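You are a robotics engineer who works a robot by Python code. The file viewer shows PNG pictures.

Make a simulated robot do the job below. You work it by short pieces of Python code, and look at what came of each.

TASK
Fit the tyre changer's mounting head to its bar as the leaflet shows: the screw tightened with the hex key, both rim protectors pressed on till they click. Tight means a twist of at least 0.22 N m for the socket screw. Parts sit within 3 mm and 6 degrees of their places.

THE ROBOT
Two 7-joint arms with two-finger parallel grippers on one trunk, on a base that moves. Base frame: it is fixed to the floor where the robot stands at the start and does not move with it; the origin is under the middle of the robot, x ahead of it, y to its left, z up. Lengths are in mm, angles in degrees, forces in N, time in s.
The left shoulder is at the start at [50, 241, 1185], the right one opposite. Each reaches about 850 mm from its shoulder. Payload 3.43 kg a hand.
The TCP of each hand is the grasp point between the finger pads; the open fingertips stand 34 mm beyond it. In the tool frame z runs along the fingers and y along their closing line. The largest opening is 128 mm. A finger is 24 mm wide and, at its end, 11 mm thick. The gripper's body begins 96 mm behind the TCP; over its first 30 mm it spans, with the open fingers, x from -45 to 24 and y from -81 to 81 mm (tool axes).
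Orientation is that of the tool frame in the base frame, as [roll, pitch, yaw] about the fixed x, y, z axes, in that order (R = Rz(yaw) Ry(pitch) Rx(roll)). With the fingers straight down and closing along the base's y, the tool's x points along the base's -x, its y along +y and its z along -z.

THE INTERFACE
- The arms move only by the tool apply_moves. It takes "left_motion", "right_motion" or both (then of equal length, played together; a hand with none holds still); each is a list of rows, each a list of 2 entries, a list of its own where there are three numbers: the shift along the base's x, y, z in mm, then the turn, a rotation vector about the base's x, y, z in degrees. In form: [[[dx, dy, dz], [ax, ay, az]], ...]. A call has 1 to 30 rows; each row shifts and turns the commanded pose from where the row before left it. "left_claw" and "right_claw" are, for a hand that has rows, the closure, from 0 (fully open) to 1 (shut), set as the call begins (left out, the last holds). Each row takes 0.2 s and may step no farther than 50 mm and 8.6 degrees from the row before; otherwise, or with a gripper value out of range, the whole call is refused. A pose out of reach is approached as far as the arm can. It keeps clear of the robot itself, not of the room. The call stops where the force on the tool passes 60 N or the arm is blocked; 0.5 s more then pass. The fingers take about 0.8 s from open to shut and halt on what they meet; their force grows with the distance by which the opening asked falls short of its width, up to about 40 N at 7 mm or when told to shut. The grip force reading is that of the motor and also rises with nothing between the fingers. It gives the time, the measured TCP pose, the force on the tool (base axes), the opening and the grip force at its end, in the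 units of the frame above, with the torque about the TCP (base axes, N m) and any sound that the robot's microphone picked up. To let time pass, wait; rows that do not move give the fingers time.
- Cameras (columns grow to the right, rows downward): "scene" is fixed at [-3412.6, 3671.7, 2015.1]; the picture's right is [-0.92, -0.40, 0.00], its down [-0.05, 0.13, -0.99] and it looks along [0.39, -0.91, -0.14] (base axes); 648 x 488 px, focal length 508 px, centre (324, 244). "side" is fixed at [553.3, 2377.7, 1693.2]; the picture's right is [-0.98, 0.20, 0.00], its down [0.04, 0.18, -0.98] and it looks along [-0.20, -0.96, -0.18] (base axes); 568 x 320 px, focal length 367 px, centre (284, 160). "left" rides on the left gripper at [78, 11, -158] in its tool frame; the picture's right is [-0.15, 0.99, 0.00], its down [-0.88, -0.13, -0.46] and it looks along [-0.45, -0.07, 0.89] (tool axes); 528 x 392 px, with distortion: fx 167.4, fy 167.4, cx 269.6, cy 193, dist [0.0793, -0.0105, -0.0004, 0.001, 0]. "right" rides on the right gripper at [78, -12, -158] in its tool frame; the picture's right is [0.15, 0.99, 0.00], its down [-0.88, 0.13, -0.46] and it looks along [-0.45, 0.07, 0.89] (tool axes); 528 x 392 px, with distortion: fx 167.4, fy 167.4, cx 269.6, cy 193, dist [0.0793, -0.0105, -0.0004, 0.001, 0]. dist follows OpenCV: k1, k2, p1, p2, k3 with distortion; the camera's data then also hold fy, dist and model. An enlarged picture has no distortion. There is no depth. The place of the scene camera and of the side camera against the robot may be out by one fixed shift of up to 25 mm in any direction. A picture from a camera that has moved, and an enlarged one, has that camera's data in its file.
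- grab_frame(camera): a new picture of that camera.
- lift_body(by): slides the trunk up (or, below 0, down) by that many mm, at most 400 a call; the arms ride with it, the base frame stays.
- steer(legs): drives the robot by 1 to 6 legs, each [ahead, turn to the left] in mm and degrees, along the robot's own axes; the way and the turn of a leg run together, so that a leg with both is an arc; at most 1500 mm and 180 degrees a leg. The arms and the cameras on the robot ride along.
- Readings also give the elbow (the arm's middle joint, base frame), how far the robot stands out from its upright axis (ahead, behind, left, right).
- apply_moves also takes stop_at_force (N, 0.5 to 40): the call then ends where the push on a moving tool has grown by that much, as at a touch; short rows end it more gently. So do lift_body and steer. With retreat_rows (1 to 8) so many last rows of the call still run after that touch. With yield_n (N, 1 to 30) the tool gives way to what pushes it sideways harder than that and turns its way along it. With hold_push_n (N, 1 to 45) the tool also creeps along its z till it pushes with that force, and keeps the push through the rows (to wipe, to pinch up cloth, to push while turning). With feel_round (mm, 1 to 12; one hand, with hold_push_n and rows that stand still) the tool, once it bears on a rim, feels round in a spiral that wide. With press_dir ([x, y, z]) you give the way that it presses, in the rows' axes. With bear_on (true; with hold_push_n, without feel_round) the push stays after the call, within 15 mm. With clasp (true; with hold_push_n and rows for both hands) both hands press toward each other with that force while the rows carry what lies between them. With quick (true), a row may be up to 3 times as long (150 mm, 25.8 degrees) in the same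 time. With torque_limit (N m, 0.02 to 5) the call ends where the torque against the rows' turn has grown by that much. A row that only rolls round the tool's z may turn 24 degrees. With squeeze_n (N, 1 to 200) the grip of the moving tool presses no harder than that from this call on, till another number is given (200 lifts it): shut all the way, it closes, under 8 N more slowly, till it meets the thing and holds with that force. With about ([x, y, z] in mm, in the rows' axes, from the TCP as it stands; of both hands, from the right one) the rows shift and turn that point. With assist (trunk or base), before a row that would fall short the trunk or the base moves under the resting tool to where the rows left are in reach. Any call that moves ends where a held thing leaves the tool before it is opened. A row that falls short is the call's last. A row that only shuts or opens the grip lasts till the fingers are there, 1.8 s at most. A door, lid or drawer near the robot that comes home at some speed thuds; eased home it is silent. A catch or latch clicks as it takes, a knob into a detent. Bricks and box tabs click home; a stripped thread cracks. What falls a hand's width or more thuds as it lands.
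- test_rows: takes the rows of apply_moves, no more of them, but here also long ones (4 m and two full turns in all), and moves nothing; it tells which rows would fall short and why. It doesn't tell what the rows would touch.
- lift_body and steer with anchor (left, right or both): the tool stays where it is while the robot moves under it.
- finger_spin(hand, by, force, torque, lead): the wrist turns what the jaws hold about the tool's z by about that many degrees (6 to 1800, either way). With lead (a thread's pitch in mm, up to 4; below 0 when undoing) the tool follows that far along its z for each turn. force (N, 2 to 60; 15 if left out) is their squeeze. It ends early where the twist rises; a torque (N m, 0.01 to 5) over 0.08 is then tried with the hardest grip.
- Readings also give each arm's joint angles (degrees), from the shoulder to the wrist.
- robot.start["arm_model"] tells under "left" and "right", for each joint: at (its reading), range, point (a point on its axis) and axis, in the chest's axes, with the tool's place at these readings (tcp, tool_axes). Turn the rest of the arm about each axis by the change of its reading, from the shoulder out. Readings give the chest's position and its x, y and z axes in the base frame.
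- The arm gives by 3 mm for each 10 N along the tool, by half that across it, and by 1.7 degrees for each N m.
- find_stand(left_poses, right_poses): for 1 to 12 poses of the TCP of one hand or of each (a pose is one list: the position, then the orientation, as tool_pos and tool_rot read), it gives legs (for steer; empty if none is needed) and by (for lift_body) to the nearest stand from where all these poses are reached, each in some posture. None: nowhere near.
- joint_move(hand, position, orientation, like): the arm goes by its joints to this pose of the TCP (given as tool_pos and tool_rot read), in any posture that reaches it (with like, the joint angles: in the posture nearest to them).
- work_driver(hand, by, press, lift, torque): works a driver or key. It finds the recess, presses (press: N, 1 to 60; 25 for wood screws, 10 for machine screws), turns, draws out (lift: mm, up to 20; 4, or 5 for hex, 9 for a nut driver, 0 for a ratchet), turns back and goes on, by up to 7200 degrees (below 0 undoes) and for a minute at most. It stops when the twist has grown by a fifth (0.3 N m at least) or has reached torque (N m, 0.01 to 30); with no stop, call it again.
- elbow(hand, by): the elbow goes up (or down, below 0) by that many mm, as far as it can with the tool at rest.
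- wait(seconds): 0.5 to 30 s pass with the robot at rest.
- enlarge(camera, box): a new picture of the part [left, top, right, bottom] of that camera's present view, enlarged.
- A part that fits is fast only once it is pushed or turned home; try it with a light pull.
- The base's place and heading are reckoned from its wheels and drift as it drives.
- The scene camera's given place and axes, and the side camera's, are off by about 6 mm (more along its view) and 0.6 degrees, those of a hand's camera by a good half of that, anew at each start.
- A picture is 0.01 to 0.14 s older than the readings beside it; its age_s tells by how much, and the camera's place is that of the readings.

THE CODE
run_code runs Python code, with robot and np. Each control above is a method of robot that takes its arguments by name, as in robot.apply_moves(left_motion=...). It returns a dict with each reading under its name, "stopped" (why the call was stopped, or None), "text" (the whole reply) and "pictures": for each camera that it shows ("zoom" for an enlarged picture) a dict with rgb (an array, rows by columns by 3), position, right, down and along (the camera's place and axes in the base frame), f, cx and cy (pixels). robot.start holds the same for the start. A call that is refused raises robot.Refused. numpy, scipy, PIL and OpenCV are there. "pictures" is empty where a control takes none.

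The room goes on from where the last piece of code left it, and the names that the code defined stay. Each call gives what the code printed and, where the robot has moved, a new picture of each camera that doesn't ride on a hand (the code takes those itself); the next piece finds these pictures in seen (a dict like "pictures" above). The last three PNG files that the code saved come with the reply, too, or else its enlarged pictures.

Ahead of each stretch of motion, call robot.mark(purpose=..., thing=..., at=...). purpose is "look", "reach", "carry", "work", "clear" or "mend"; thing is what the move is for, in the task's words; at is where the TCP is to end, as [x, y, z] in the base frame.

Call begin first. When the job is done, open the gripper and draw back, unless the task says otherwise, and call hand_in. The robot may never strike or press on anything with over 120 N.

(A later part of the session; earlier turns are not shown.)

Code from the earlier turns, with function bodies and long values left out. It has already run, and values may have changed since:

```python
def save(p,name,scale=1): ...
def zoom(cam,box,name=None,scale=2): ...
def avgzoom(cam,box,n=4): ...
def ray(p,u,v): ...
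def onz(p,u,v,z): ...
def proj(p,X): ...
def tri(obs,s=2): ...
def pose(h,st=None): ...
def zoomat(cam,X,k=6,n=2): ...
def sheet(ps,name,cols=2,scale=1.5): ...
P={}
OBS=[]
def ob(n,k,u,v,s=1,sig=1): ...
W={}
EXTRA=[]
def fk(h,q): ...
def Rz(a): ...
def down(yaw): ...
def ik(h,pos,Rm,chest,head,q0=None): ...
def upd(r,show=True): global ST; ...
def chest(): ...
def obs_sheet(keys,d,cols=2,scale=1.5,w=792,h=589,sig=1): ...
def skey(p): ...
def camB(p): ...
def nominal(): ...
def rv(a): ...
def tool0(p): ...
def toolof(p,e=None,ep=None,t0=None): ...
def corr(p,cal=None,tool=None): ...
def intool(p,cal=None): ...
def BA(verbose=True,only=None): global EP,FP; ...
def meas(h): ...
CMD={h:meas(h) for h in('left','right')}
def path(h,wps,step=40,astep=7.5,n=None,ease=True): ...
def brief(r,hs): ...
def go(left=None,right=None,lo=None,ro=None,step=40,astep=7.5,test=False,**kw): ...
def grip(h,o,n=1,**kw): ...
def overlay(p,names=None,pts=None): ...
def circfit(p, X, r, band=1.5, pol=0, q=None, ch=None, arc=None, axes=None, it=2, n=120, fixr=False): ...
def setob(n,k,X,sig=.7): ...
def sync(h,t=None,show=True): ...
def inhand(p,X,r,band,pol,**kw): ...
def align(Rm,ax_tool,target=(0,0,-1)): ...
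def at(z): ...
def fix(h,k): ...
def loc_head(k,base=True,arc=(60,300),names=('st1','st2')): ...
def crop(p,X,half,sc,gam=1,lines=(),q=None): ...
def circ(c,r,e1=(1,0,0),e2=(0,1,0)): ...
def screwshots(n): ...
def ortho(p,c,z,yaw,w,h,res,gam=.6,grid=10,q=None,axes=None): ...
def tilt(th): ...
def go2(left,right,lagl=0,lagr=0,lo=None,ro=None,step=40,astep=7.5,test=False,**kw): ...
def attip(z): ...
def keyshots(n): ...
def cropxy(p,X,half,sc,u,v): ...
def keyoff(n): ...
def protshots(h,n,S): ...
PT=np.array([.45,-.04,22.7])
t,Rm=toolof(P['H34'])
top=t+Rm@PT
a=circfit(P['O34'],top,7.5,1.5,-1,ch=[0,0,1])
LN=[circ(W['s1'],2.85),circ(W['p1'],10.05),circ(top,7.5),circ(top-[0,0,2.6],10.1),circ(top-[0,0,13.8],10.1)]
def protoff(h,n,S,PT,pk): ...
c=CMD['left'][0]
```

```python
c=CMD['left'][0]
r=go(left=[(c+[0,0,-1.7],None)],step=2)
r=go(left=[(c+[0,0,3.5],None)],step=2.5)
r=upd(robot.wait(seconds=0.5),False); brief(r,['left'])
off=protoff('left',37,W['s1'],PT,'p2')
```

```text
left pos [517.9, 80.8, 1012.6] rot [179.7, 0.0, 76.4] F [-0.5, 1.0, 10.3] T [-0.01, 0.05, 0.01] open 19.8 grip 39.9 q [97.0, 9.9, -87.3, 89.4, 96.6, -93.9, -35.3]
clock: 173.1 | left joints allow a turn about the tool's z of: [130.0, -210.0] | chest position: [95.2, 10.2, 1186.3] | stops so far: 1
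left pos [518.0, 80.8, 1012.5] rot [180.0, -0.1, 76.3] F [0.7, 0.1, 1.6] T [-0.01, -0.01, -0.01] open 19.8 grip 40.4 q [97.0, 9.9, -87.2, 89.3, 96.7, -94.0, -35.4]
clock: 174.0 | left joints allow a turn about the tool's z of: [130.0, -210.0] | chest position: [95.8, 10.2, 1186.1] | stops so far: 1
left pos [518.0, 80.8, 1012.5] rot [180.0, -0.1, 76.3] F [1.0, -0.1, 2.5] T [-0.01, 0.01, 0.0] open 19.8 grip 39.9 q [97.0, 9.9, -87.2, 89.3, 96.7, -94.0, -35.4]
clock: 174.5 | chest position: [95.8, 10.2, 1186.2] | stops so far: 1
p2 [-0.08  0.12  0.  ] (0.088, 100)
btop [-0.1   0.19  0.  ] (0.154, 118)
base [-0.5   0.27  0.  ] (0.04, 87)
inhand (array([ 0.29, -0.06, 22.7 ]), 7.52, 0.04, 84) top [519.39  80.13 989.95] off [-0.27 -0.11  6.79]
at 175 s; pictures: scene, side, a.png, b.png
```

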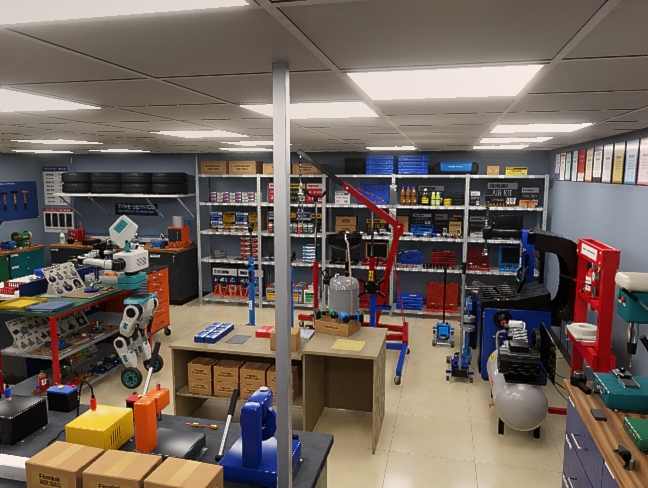

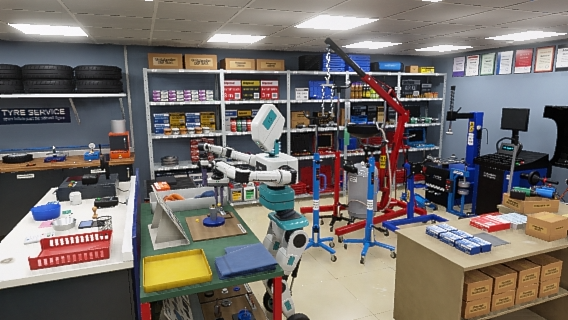

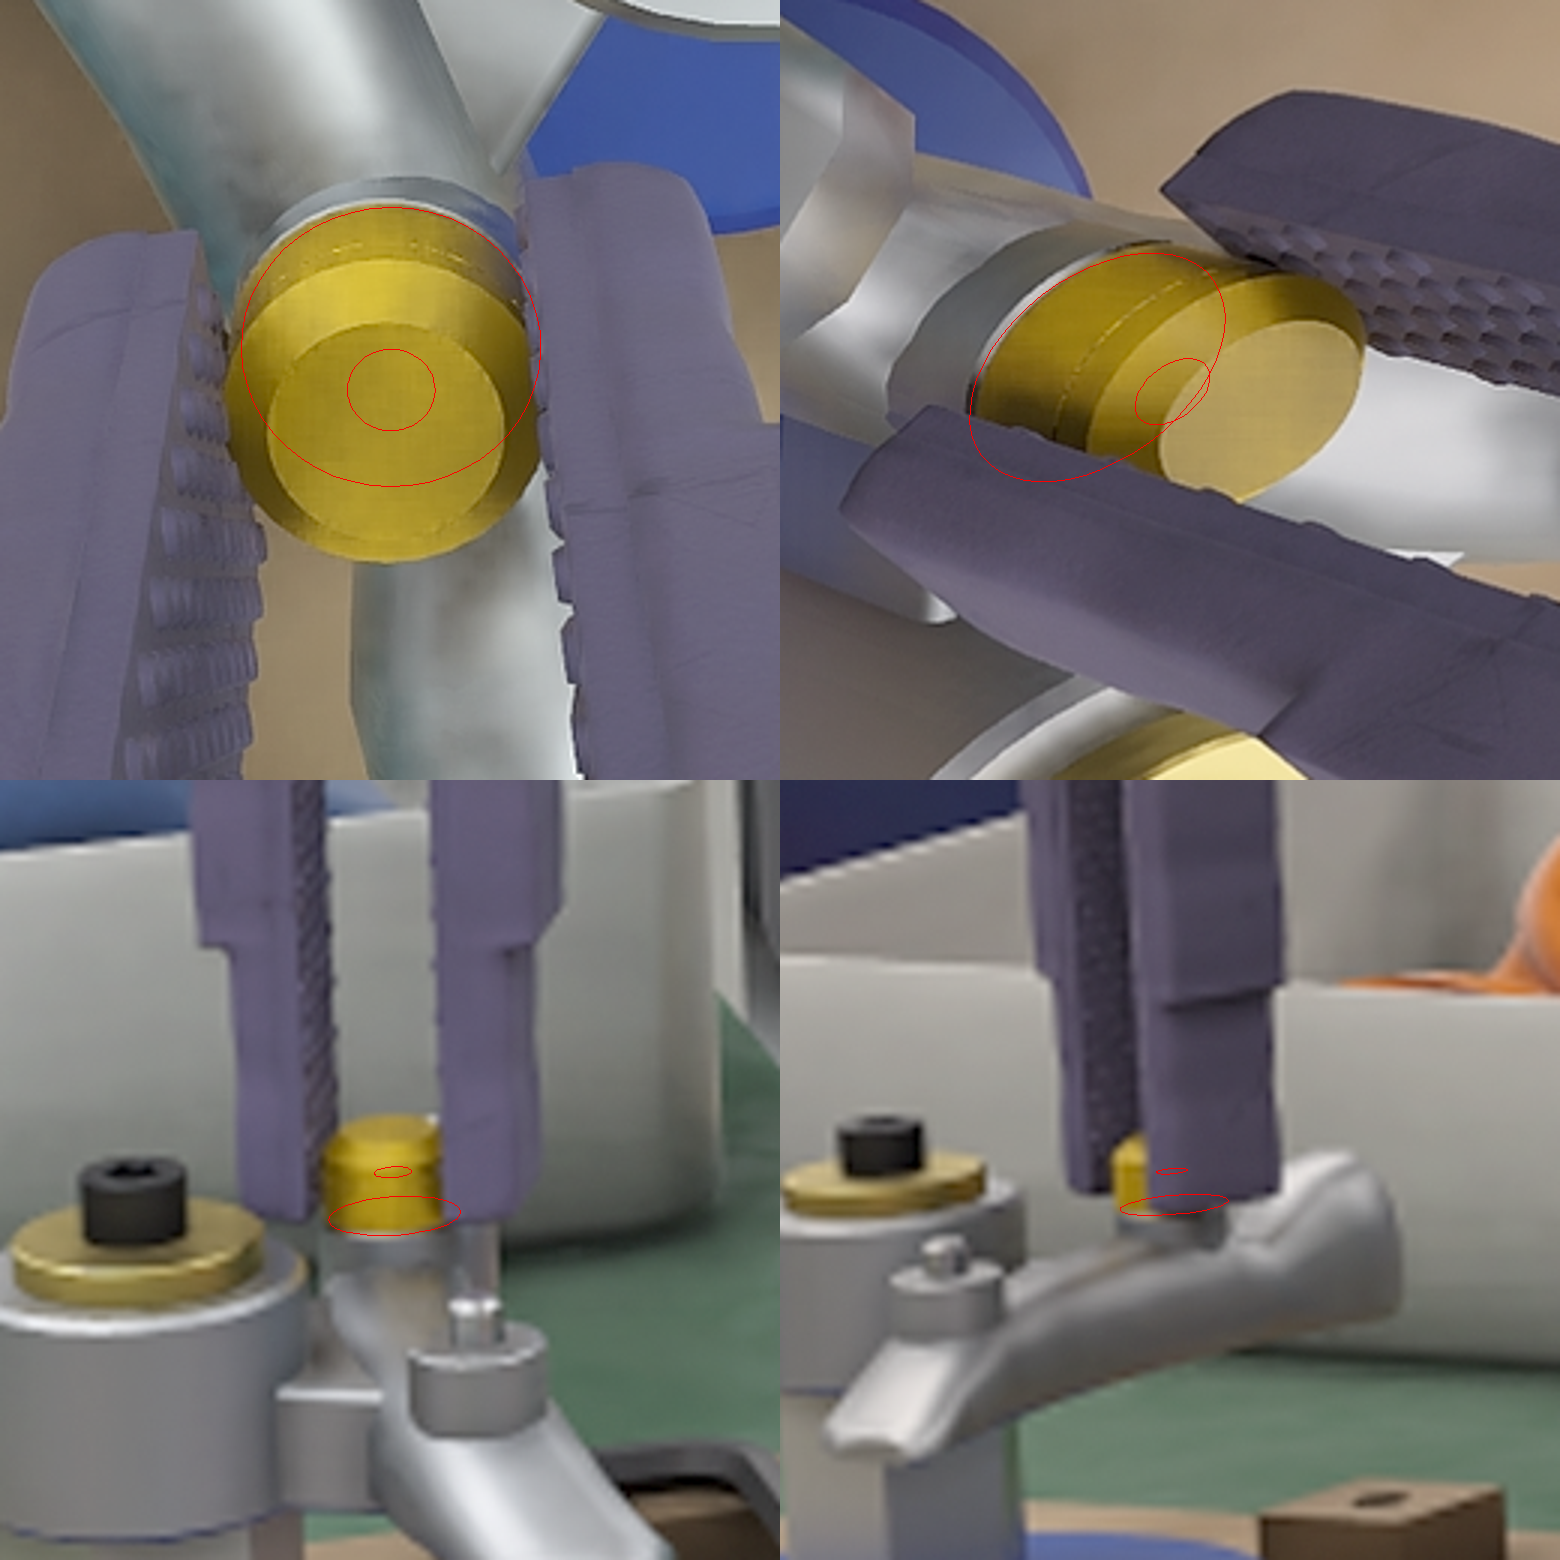

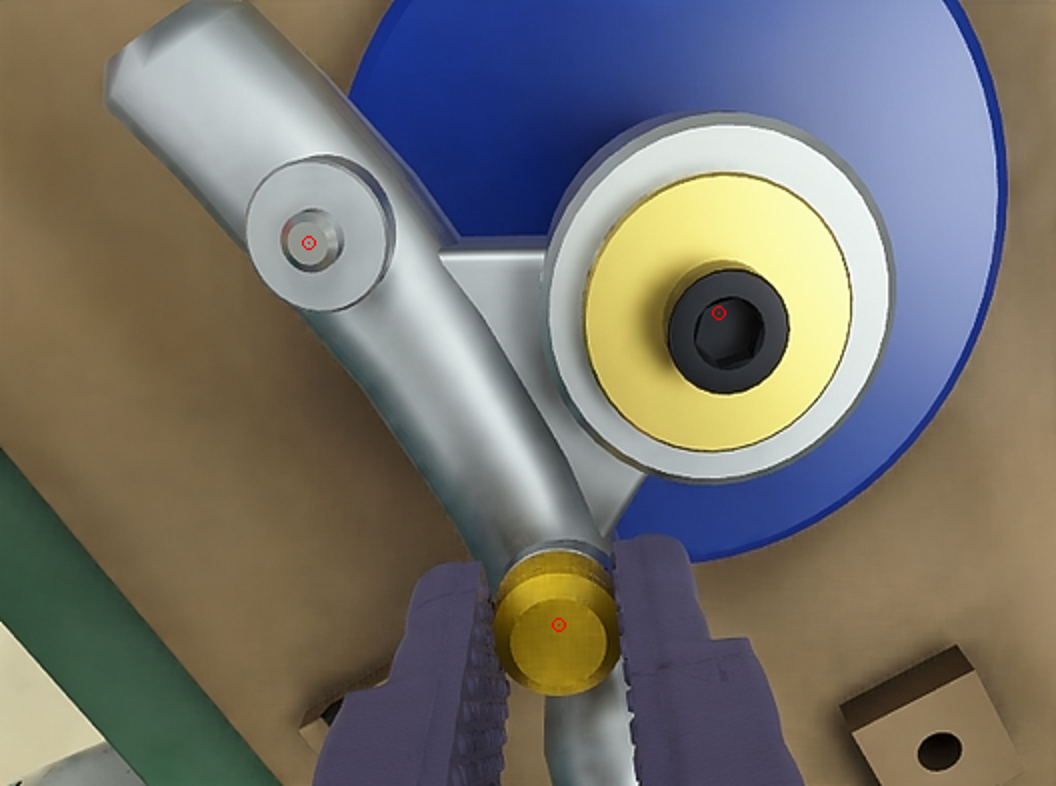

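```python
c=CMD['left'][0]
r=go(left=[(c+[0,0,2.7],None)],step=2.5)
r=upd(robot.wait(seconds=0.5),False); brief(r,['left'])
off=protoff('left',38,W['s1'],PT,'p2')
```

```text
left pos [518.1, 80.9, 1012.6] rot [-179.9, -0.1, 76.3] F [0.7, -0.7, -4.6] T [-0.02, -0.01, 0.0] open 19.8 grip 39.7 q [97.0, 9.9, -87.1, 89.3, 96.8, -94.1, -35.4]
clock: 175.2 | left joints allow a turn about the tool's z of: [130.0, -210.0] | chest position: [96.8, 9.5, 1187.4] | stops so far: 1
left pos [518.1, 80.9, 1012.6] rot [-179.9, -0.1, 76.3] F [0.4, -0.3, -5.9] T [0.01, 0.02, -0.02] open 19.8 grip 40.0 q [97.0, 9.9, -87.1, 89.3, 96.8, -94.1, -35.4]
clock: 175.7 | chest position: [96.9, 9.5, 1187.4] | stops so far: 1
p2 [-0.16  1.03  0.  ] (0.089, 101)
btop [-0.13  1.08  0.  ] (0.125, 120)
base [-0.38  1.11  0.  ] (0.03, 86)
inhand (array([ 0.2 , -0.05, 22.7 ]), 7.49, 0.036, 79) top [519.39  80.13 990.11] off [-0.27 -0.11  6.96]
at 176 s; pictures: scene, side, a.png, b.png
```

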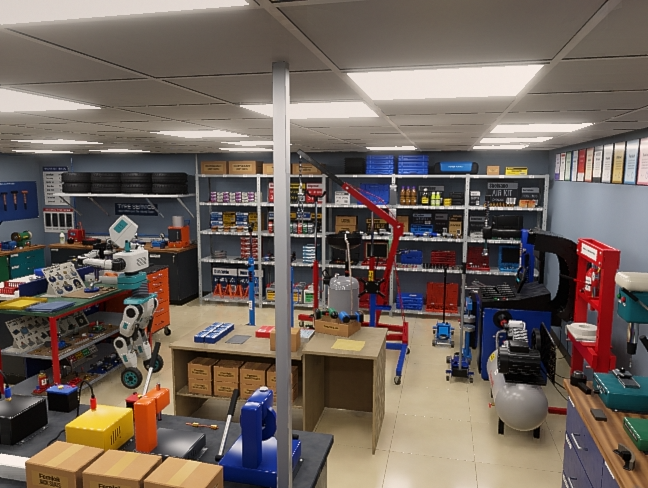

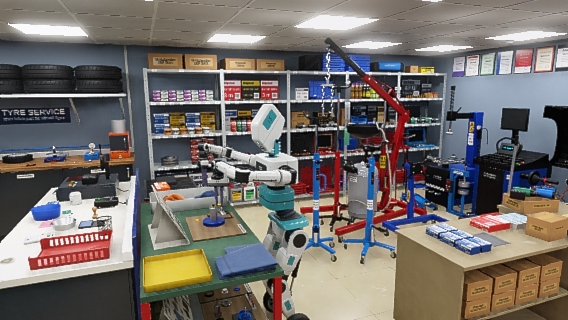

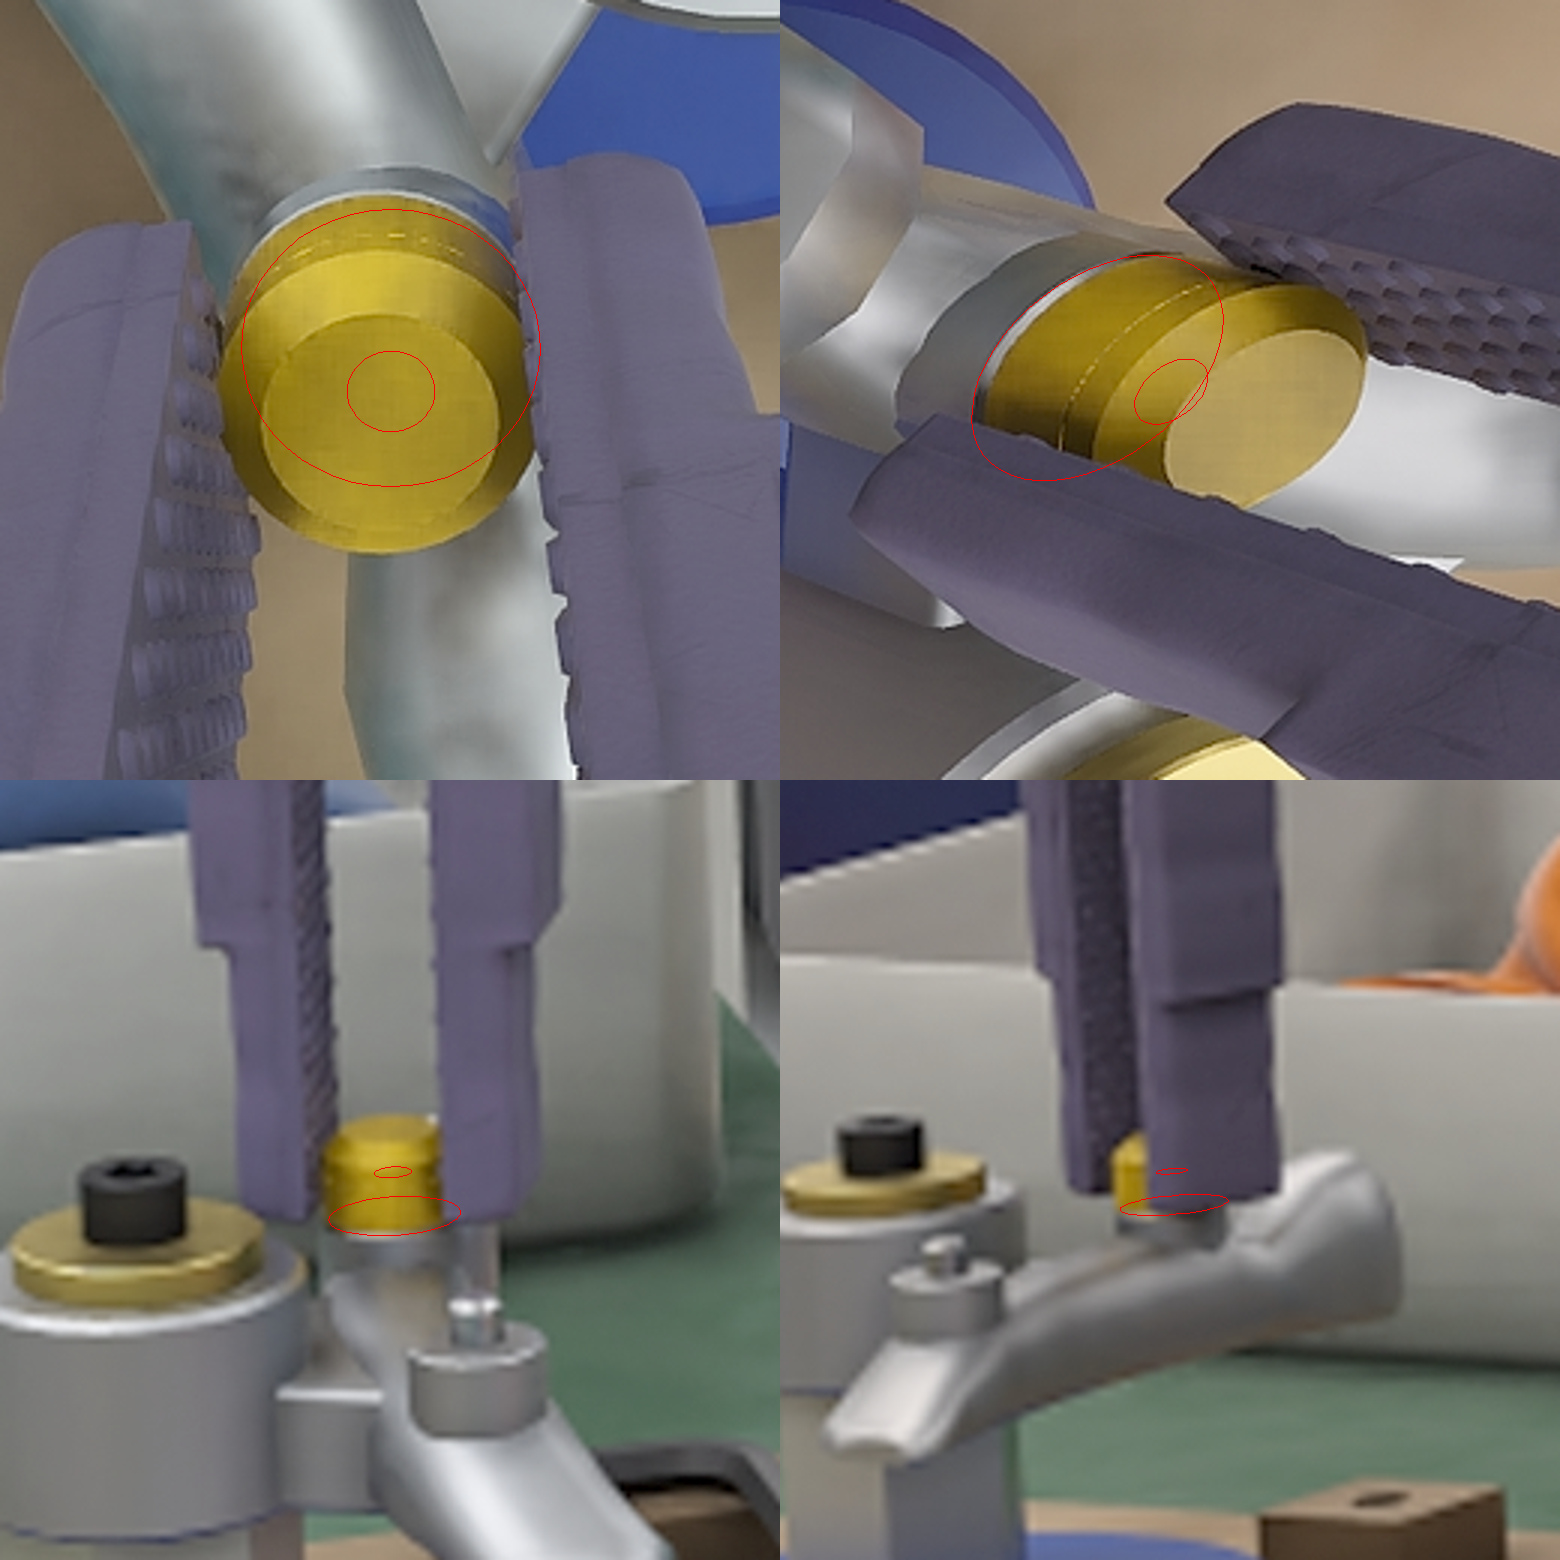

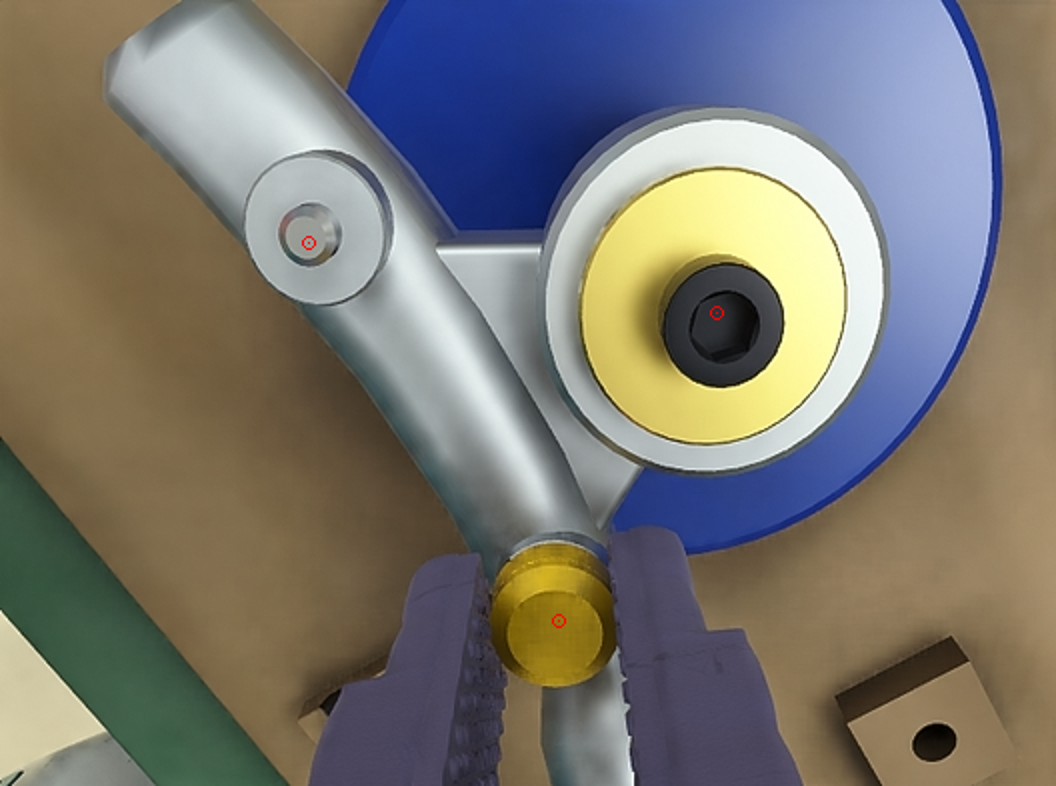

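```python
robot.mark(purpose='clear',thing='rim protector',at=[480,365,1100])
r=grip('left',28)
CMD['left']=meas('left'); CMD['right']=meas('right'); PA=W['protA']
wl=[(CMD['left'][0]+[0,0,32],None),([500,220,1085],down(115)),([480,365,1100],down(170))]
wr=[([665,10,1020],down(189.5)),([PA[0],PA[1],948],down(189.5))]
t=go2(wl,wr,lagr=5,test=True)
if 'every row' in t:
    robot.mark(purpose='reach',thing='rim protector',at=[PA[0],PA[1],908.5])
    r=go2(wl,wr,lagr=5,ro=38)
    P['R39']=zoomat('right',PA,6,3); P['R39g']=zoomat('right',[600,80,890],3.5,2); P['L39']=zoomat('left',[530,116,980],6,2)
    sheet([overlay(P['R39'],['protA']),overlay(P['R39g'],['protA']),overlay(P['L39'],['s2']),zoomat('side',[530,116,980],12)],'a.png')
    a=circfit(P['R39'],PA,7.5,2,-1,ch=[0,0,1]); print(a,PA,meas('right')[0])
```

```text
left pos [518.2, 80.8, 1012.7] rot [180.0, -0.1, 76.3] F [-0.3, -0.2, 0.4] T [0.0, 0.0, -0.01] open 27.8 grip 0.1 q [96.9, 9.9, -87.1, 89.2, 96.7, -94.1, -35.4]
clock: 176.9 | left joints allow a turn about the tool's z of: [130.0, -210.0] | chest position: [96.6, 9.5, 1187.5] | stops so far: 1
16 tcp gap [284. 287. 303. 329. 361. 377. 376. 371. 368. 365. 363. 360. 358. 356.
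 355. 355.]
every row is in reach
left pos [480.3, 364.3, 1103.8] rot [179.9, 0.0, 169.8] F [0.1, -0.4, 0.4] T [0.03, -0.03, 0.02] open 27.8 grip 0.0 q [107.9, 52.3, -85.8, 99.0, 104.1, -106.3, 27.4]
right pos [663.4, 58.6, 947.4] rot [180.0, -0.2, -170.7] F [0.0, 0.4, 0.3] T [-0.02, -0.01, 0.0] open 37.7 grip 0.2 q [90.1, 11.1, -90.7, 60.9, -89.4, 89.5, -128.0]
clock: 180.6 | left joints allow a turn about the tool's z of: [200.0, -150.0] | right joints allow a turn about the tool's z of: [300.0, -40.0] | chest position: [96.5, 9.4, 1187.0] | stops so far: 1
(array([663.66,  59.72, 885.34]), 7.48, 0.006, 120) [663.2   60.79 885.34] [663.14  59.42 947.41]
at 181 s; pictures: scene, side, a.png
```

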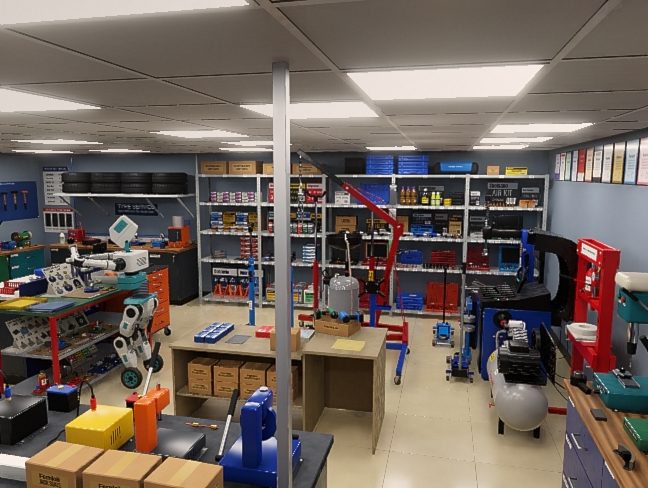

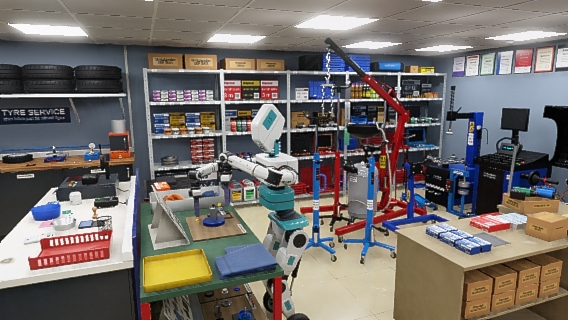

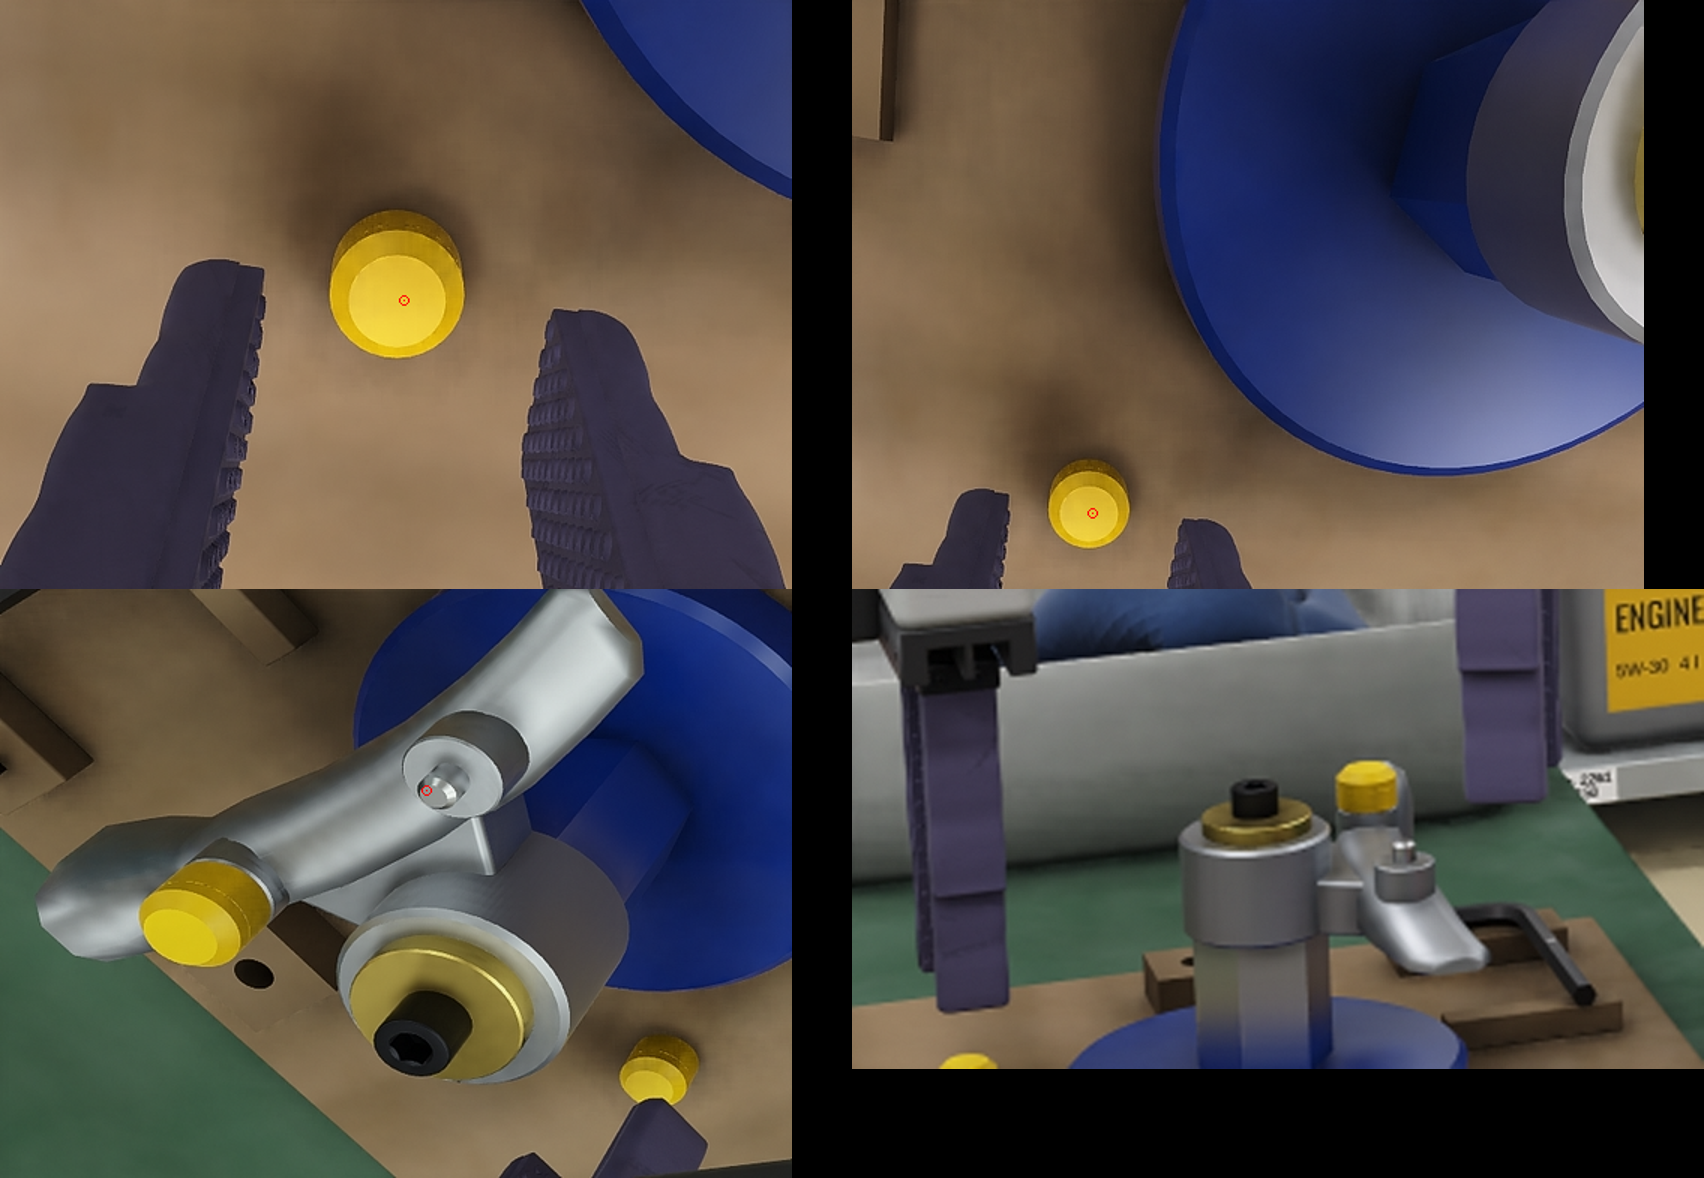

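```python
CMD['right']=meas('right'); X=a[0]
r=go(right=[([X[0],X[1],908.2],down(189.5))],step=14)
r=grip('right',0)
assert 17<r['right_opening']<22
t,Rm=pose('right'); P['R40']=zoomat('right',t+Rm@np.array([0,0,28]),6,2); tm=meas('right')[0]; zt=tm[2]-PA[2]; a=inhand(P['R40'],[0,0,22.8],7.5,2,-1,ch=[0,0,1]); print(zt,a)
PT2=a[0]; S2=W['s2']; CMD['right']=(PA-down(189.5)@PT2,CMD['right'][1]); c=CMD['right'][0]; e=S2+[0,0,19.5]-down(189.5)@PT2
robot.mark(purpose='carry',thing='rim protector',at=[S2[0],S2[1],1013])
r=go(right=[(c+[-5,3,85],None),([605,100,1058],None),([530,140,1054],None),(e,None)],step=34)
off=protoff('right',41,S2,PT2,'p2')
```

```text
right pos [664.0, 60.6, 909.0] rot [179.9, -0.1, -170.2] F [-0.1, -0.6, -0.3] T [-0.02, 0.01, -0.02] open 37.7 grip 0.0 q [86.5, 10.5, -92.2, 59.8, -91.3, 85.8, -128.9]
clock: 182.1 | right joints allow a turn about the tool's z of: [300.0, -40.0] | chest position: [96.5, 9.5, 1187.0] | stops so far: 1
right pos [663.7, 60.4, 908.7] rot [179.7, 0.3, -170.1] F [-0.3, 0.4, 0.0] T [-0.02, 0.02, 0.01] open 19.6 grip 40.5 q [86.5, 11.0, -92.2, 60.8, -91.7, 85.4, -128.4]
clock: 182.8 | right joints allow a turn about the tool's z of: [300.0, -40.0] | chest position: [96.6, 9.5, 1187.0] | stops so far: 1
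23.364903580651685 (array([-0.15,  0.01, 22.8 ]), 7.49, 0.032, 102)
right pos [509.3, 146.5, 1026.7] rot [179.9, 0.0, -170.2] F [-0.2, 0.3, -0.9] T [0.0, 0.03, -0.03] open 19.6 grip 40.5 q [98.8, 3.1, -87.0, 81.6, -81.8, 94.5, -99.2]
clock: 185.4 | right joints allow a turn about the tool's z of: [290.0, -70.0] | chest position: [96.6, 9.5, 1187.5] | stops so far: 1
p2 [-1.12 -0.64  0.  ] (0.118, 46)
btop [-0.41 -0.4   0.  ] (0.04, 62)
base [-0.49 -0.52  0.  ] (0.141, 63)
inhand (array([-0.26,  0.04, 22.8 ]), 7.51, 0.019, 98) top [ 509.92  147.55 1003.88] off [ 0.76  0.7  20.28]
at 185 s; pictures: scene, side, a.png, b.png
```

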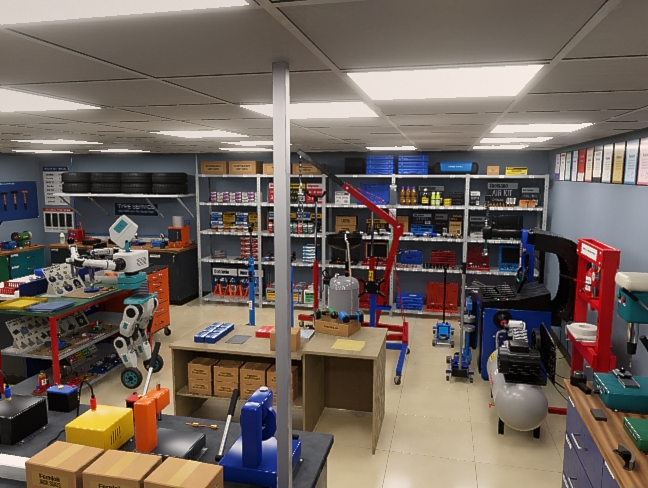

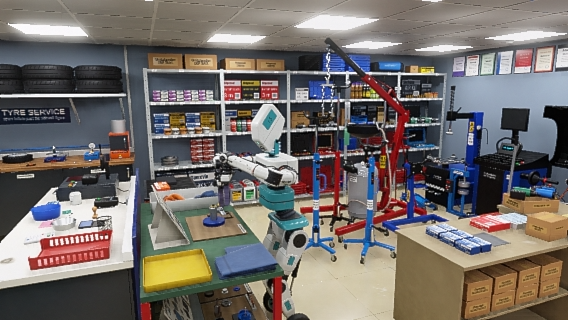

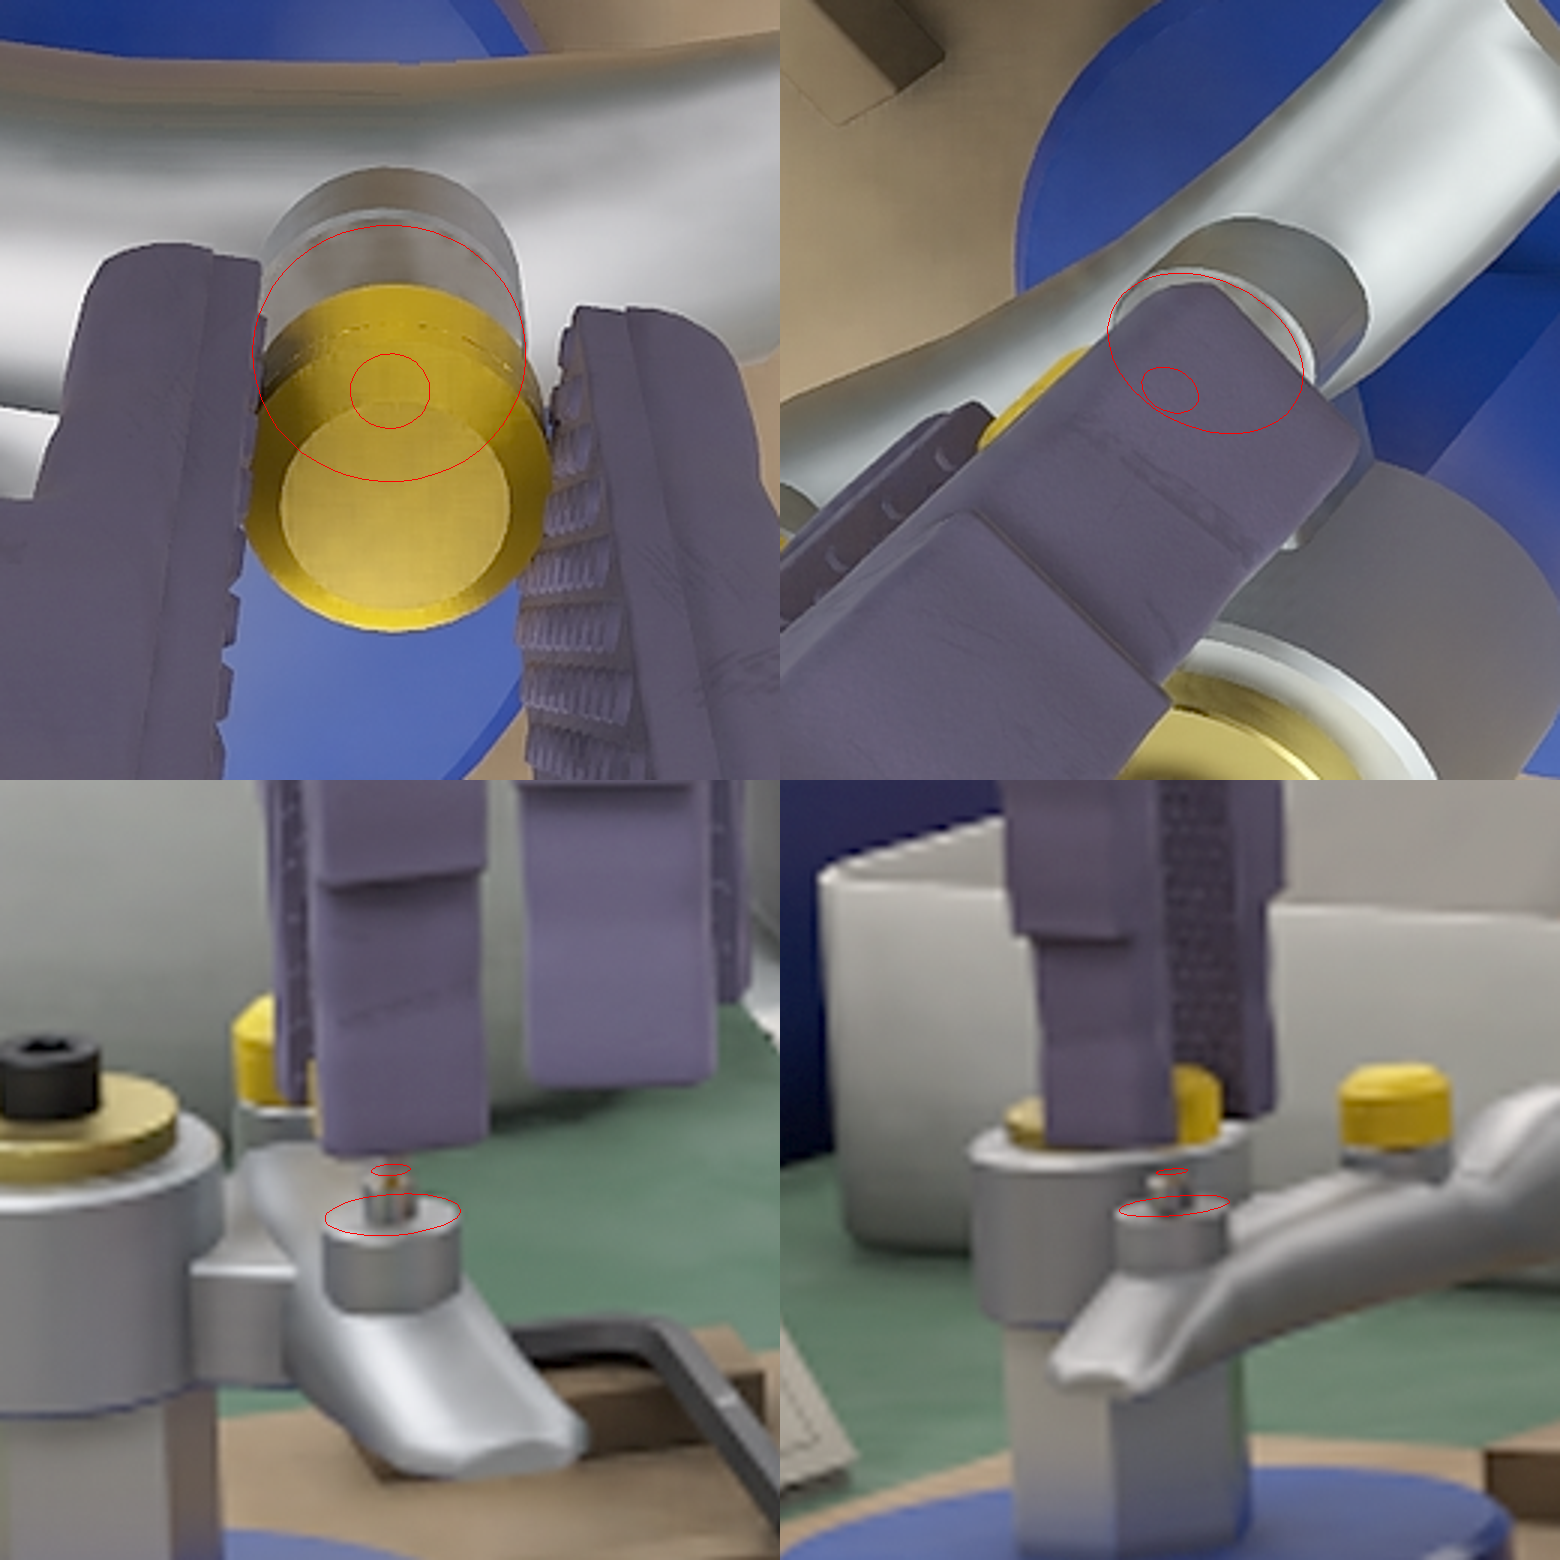

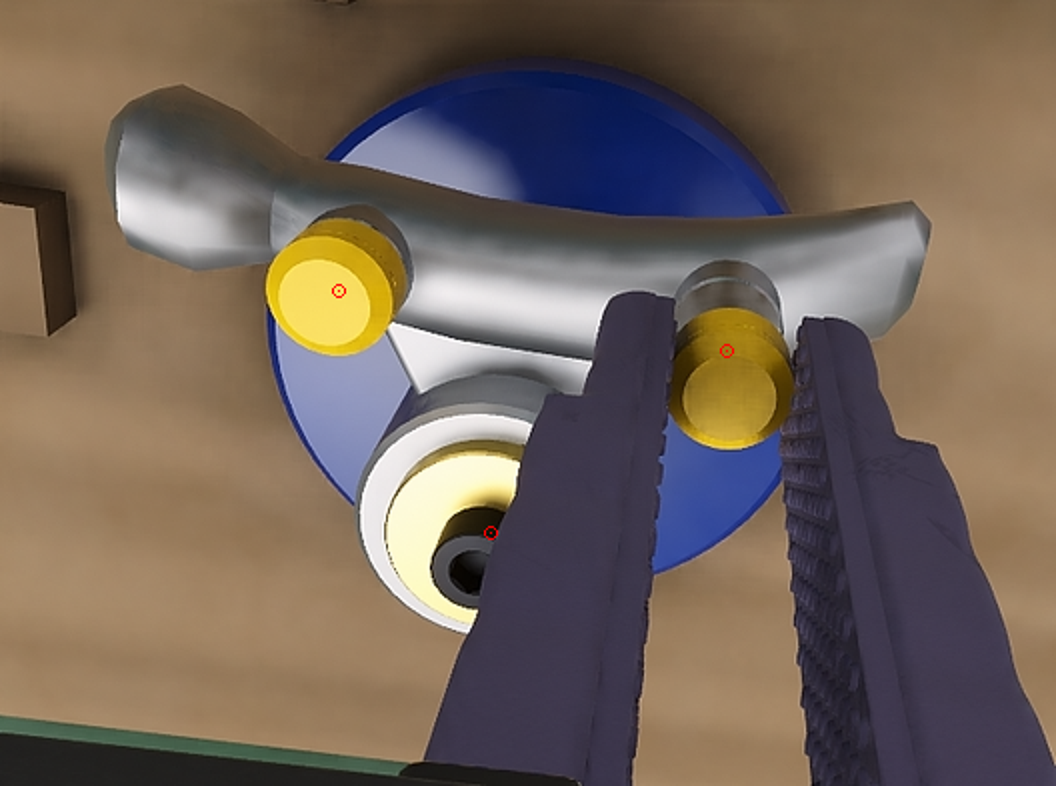

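```python
OBS[:]=[o for o in OBS if not(o[0]=='p2' and o[1]=='G41')]
T1=np.array([519.39,80.13,990.0])
def off2(n):
    k='G%d'%n; a=circfit(P[k],T1,7.5,1.8,-1,ch=[0,0,1]); t,Rm=toolof(P[k]); b=inhand(P['H%d'%n],PT2,7.5,1,-1,ch=[0,0,1])
    top=t+Rm@b[0]-(a[0]-T1); print(a,b,'off',top-W['s2']); return top-W['s2']
o=(off2(41)+off)/2
robot.mark(purpose='work',thing='rim protector',at=[S2[0],S2[1],1013])
c=CMD['right'][0]
r=go(right=[(c+[-o[0],-o[1],-5],None),(c+[-o[0],-o[1],-16.3],None)],step=1.8,stop_at_force=10)
protshots('right',42,W['s2']); off2(42)
```

```text
(array([520.  ,  80.05, 990.  ]), 7.52, 0.011, 120) (array([-0.26,  0.04, 22.8 ]), 7.51, 0.019, 98) off [ 0.24  0.83 20.43]
right pos [509.4, 146.3, 1012.6] rot [179.6, 0.2, -170.2] F [1.4, 2.9, 6.7] T [-0.01, -0.07, 0.02] open 19.6 grip 40.0 q [97.5, 3.7, -87.9, 82.9, -83.1, 93.0, -98.7]
clock: 188.0 | right joints allow a turn about the tool's z of: [290.0, -70.0] | chest position: [96.3, 9.7, 1187.6] | heard: snap | stops so far: 1
(array([520.03,  80.2 , 990.  ]), 7.53, 0.009, 120) (array([-0.26,  0.02, 22.8 ]), 7.5, 0.005, 103) off [-0.19  0.16  6.88]
at 188 s; pictures: scene, side, a.png, b.png
```

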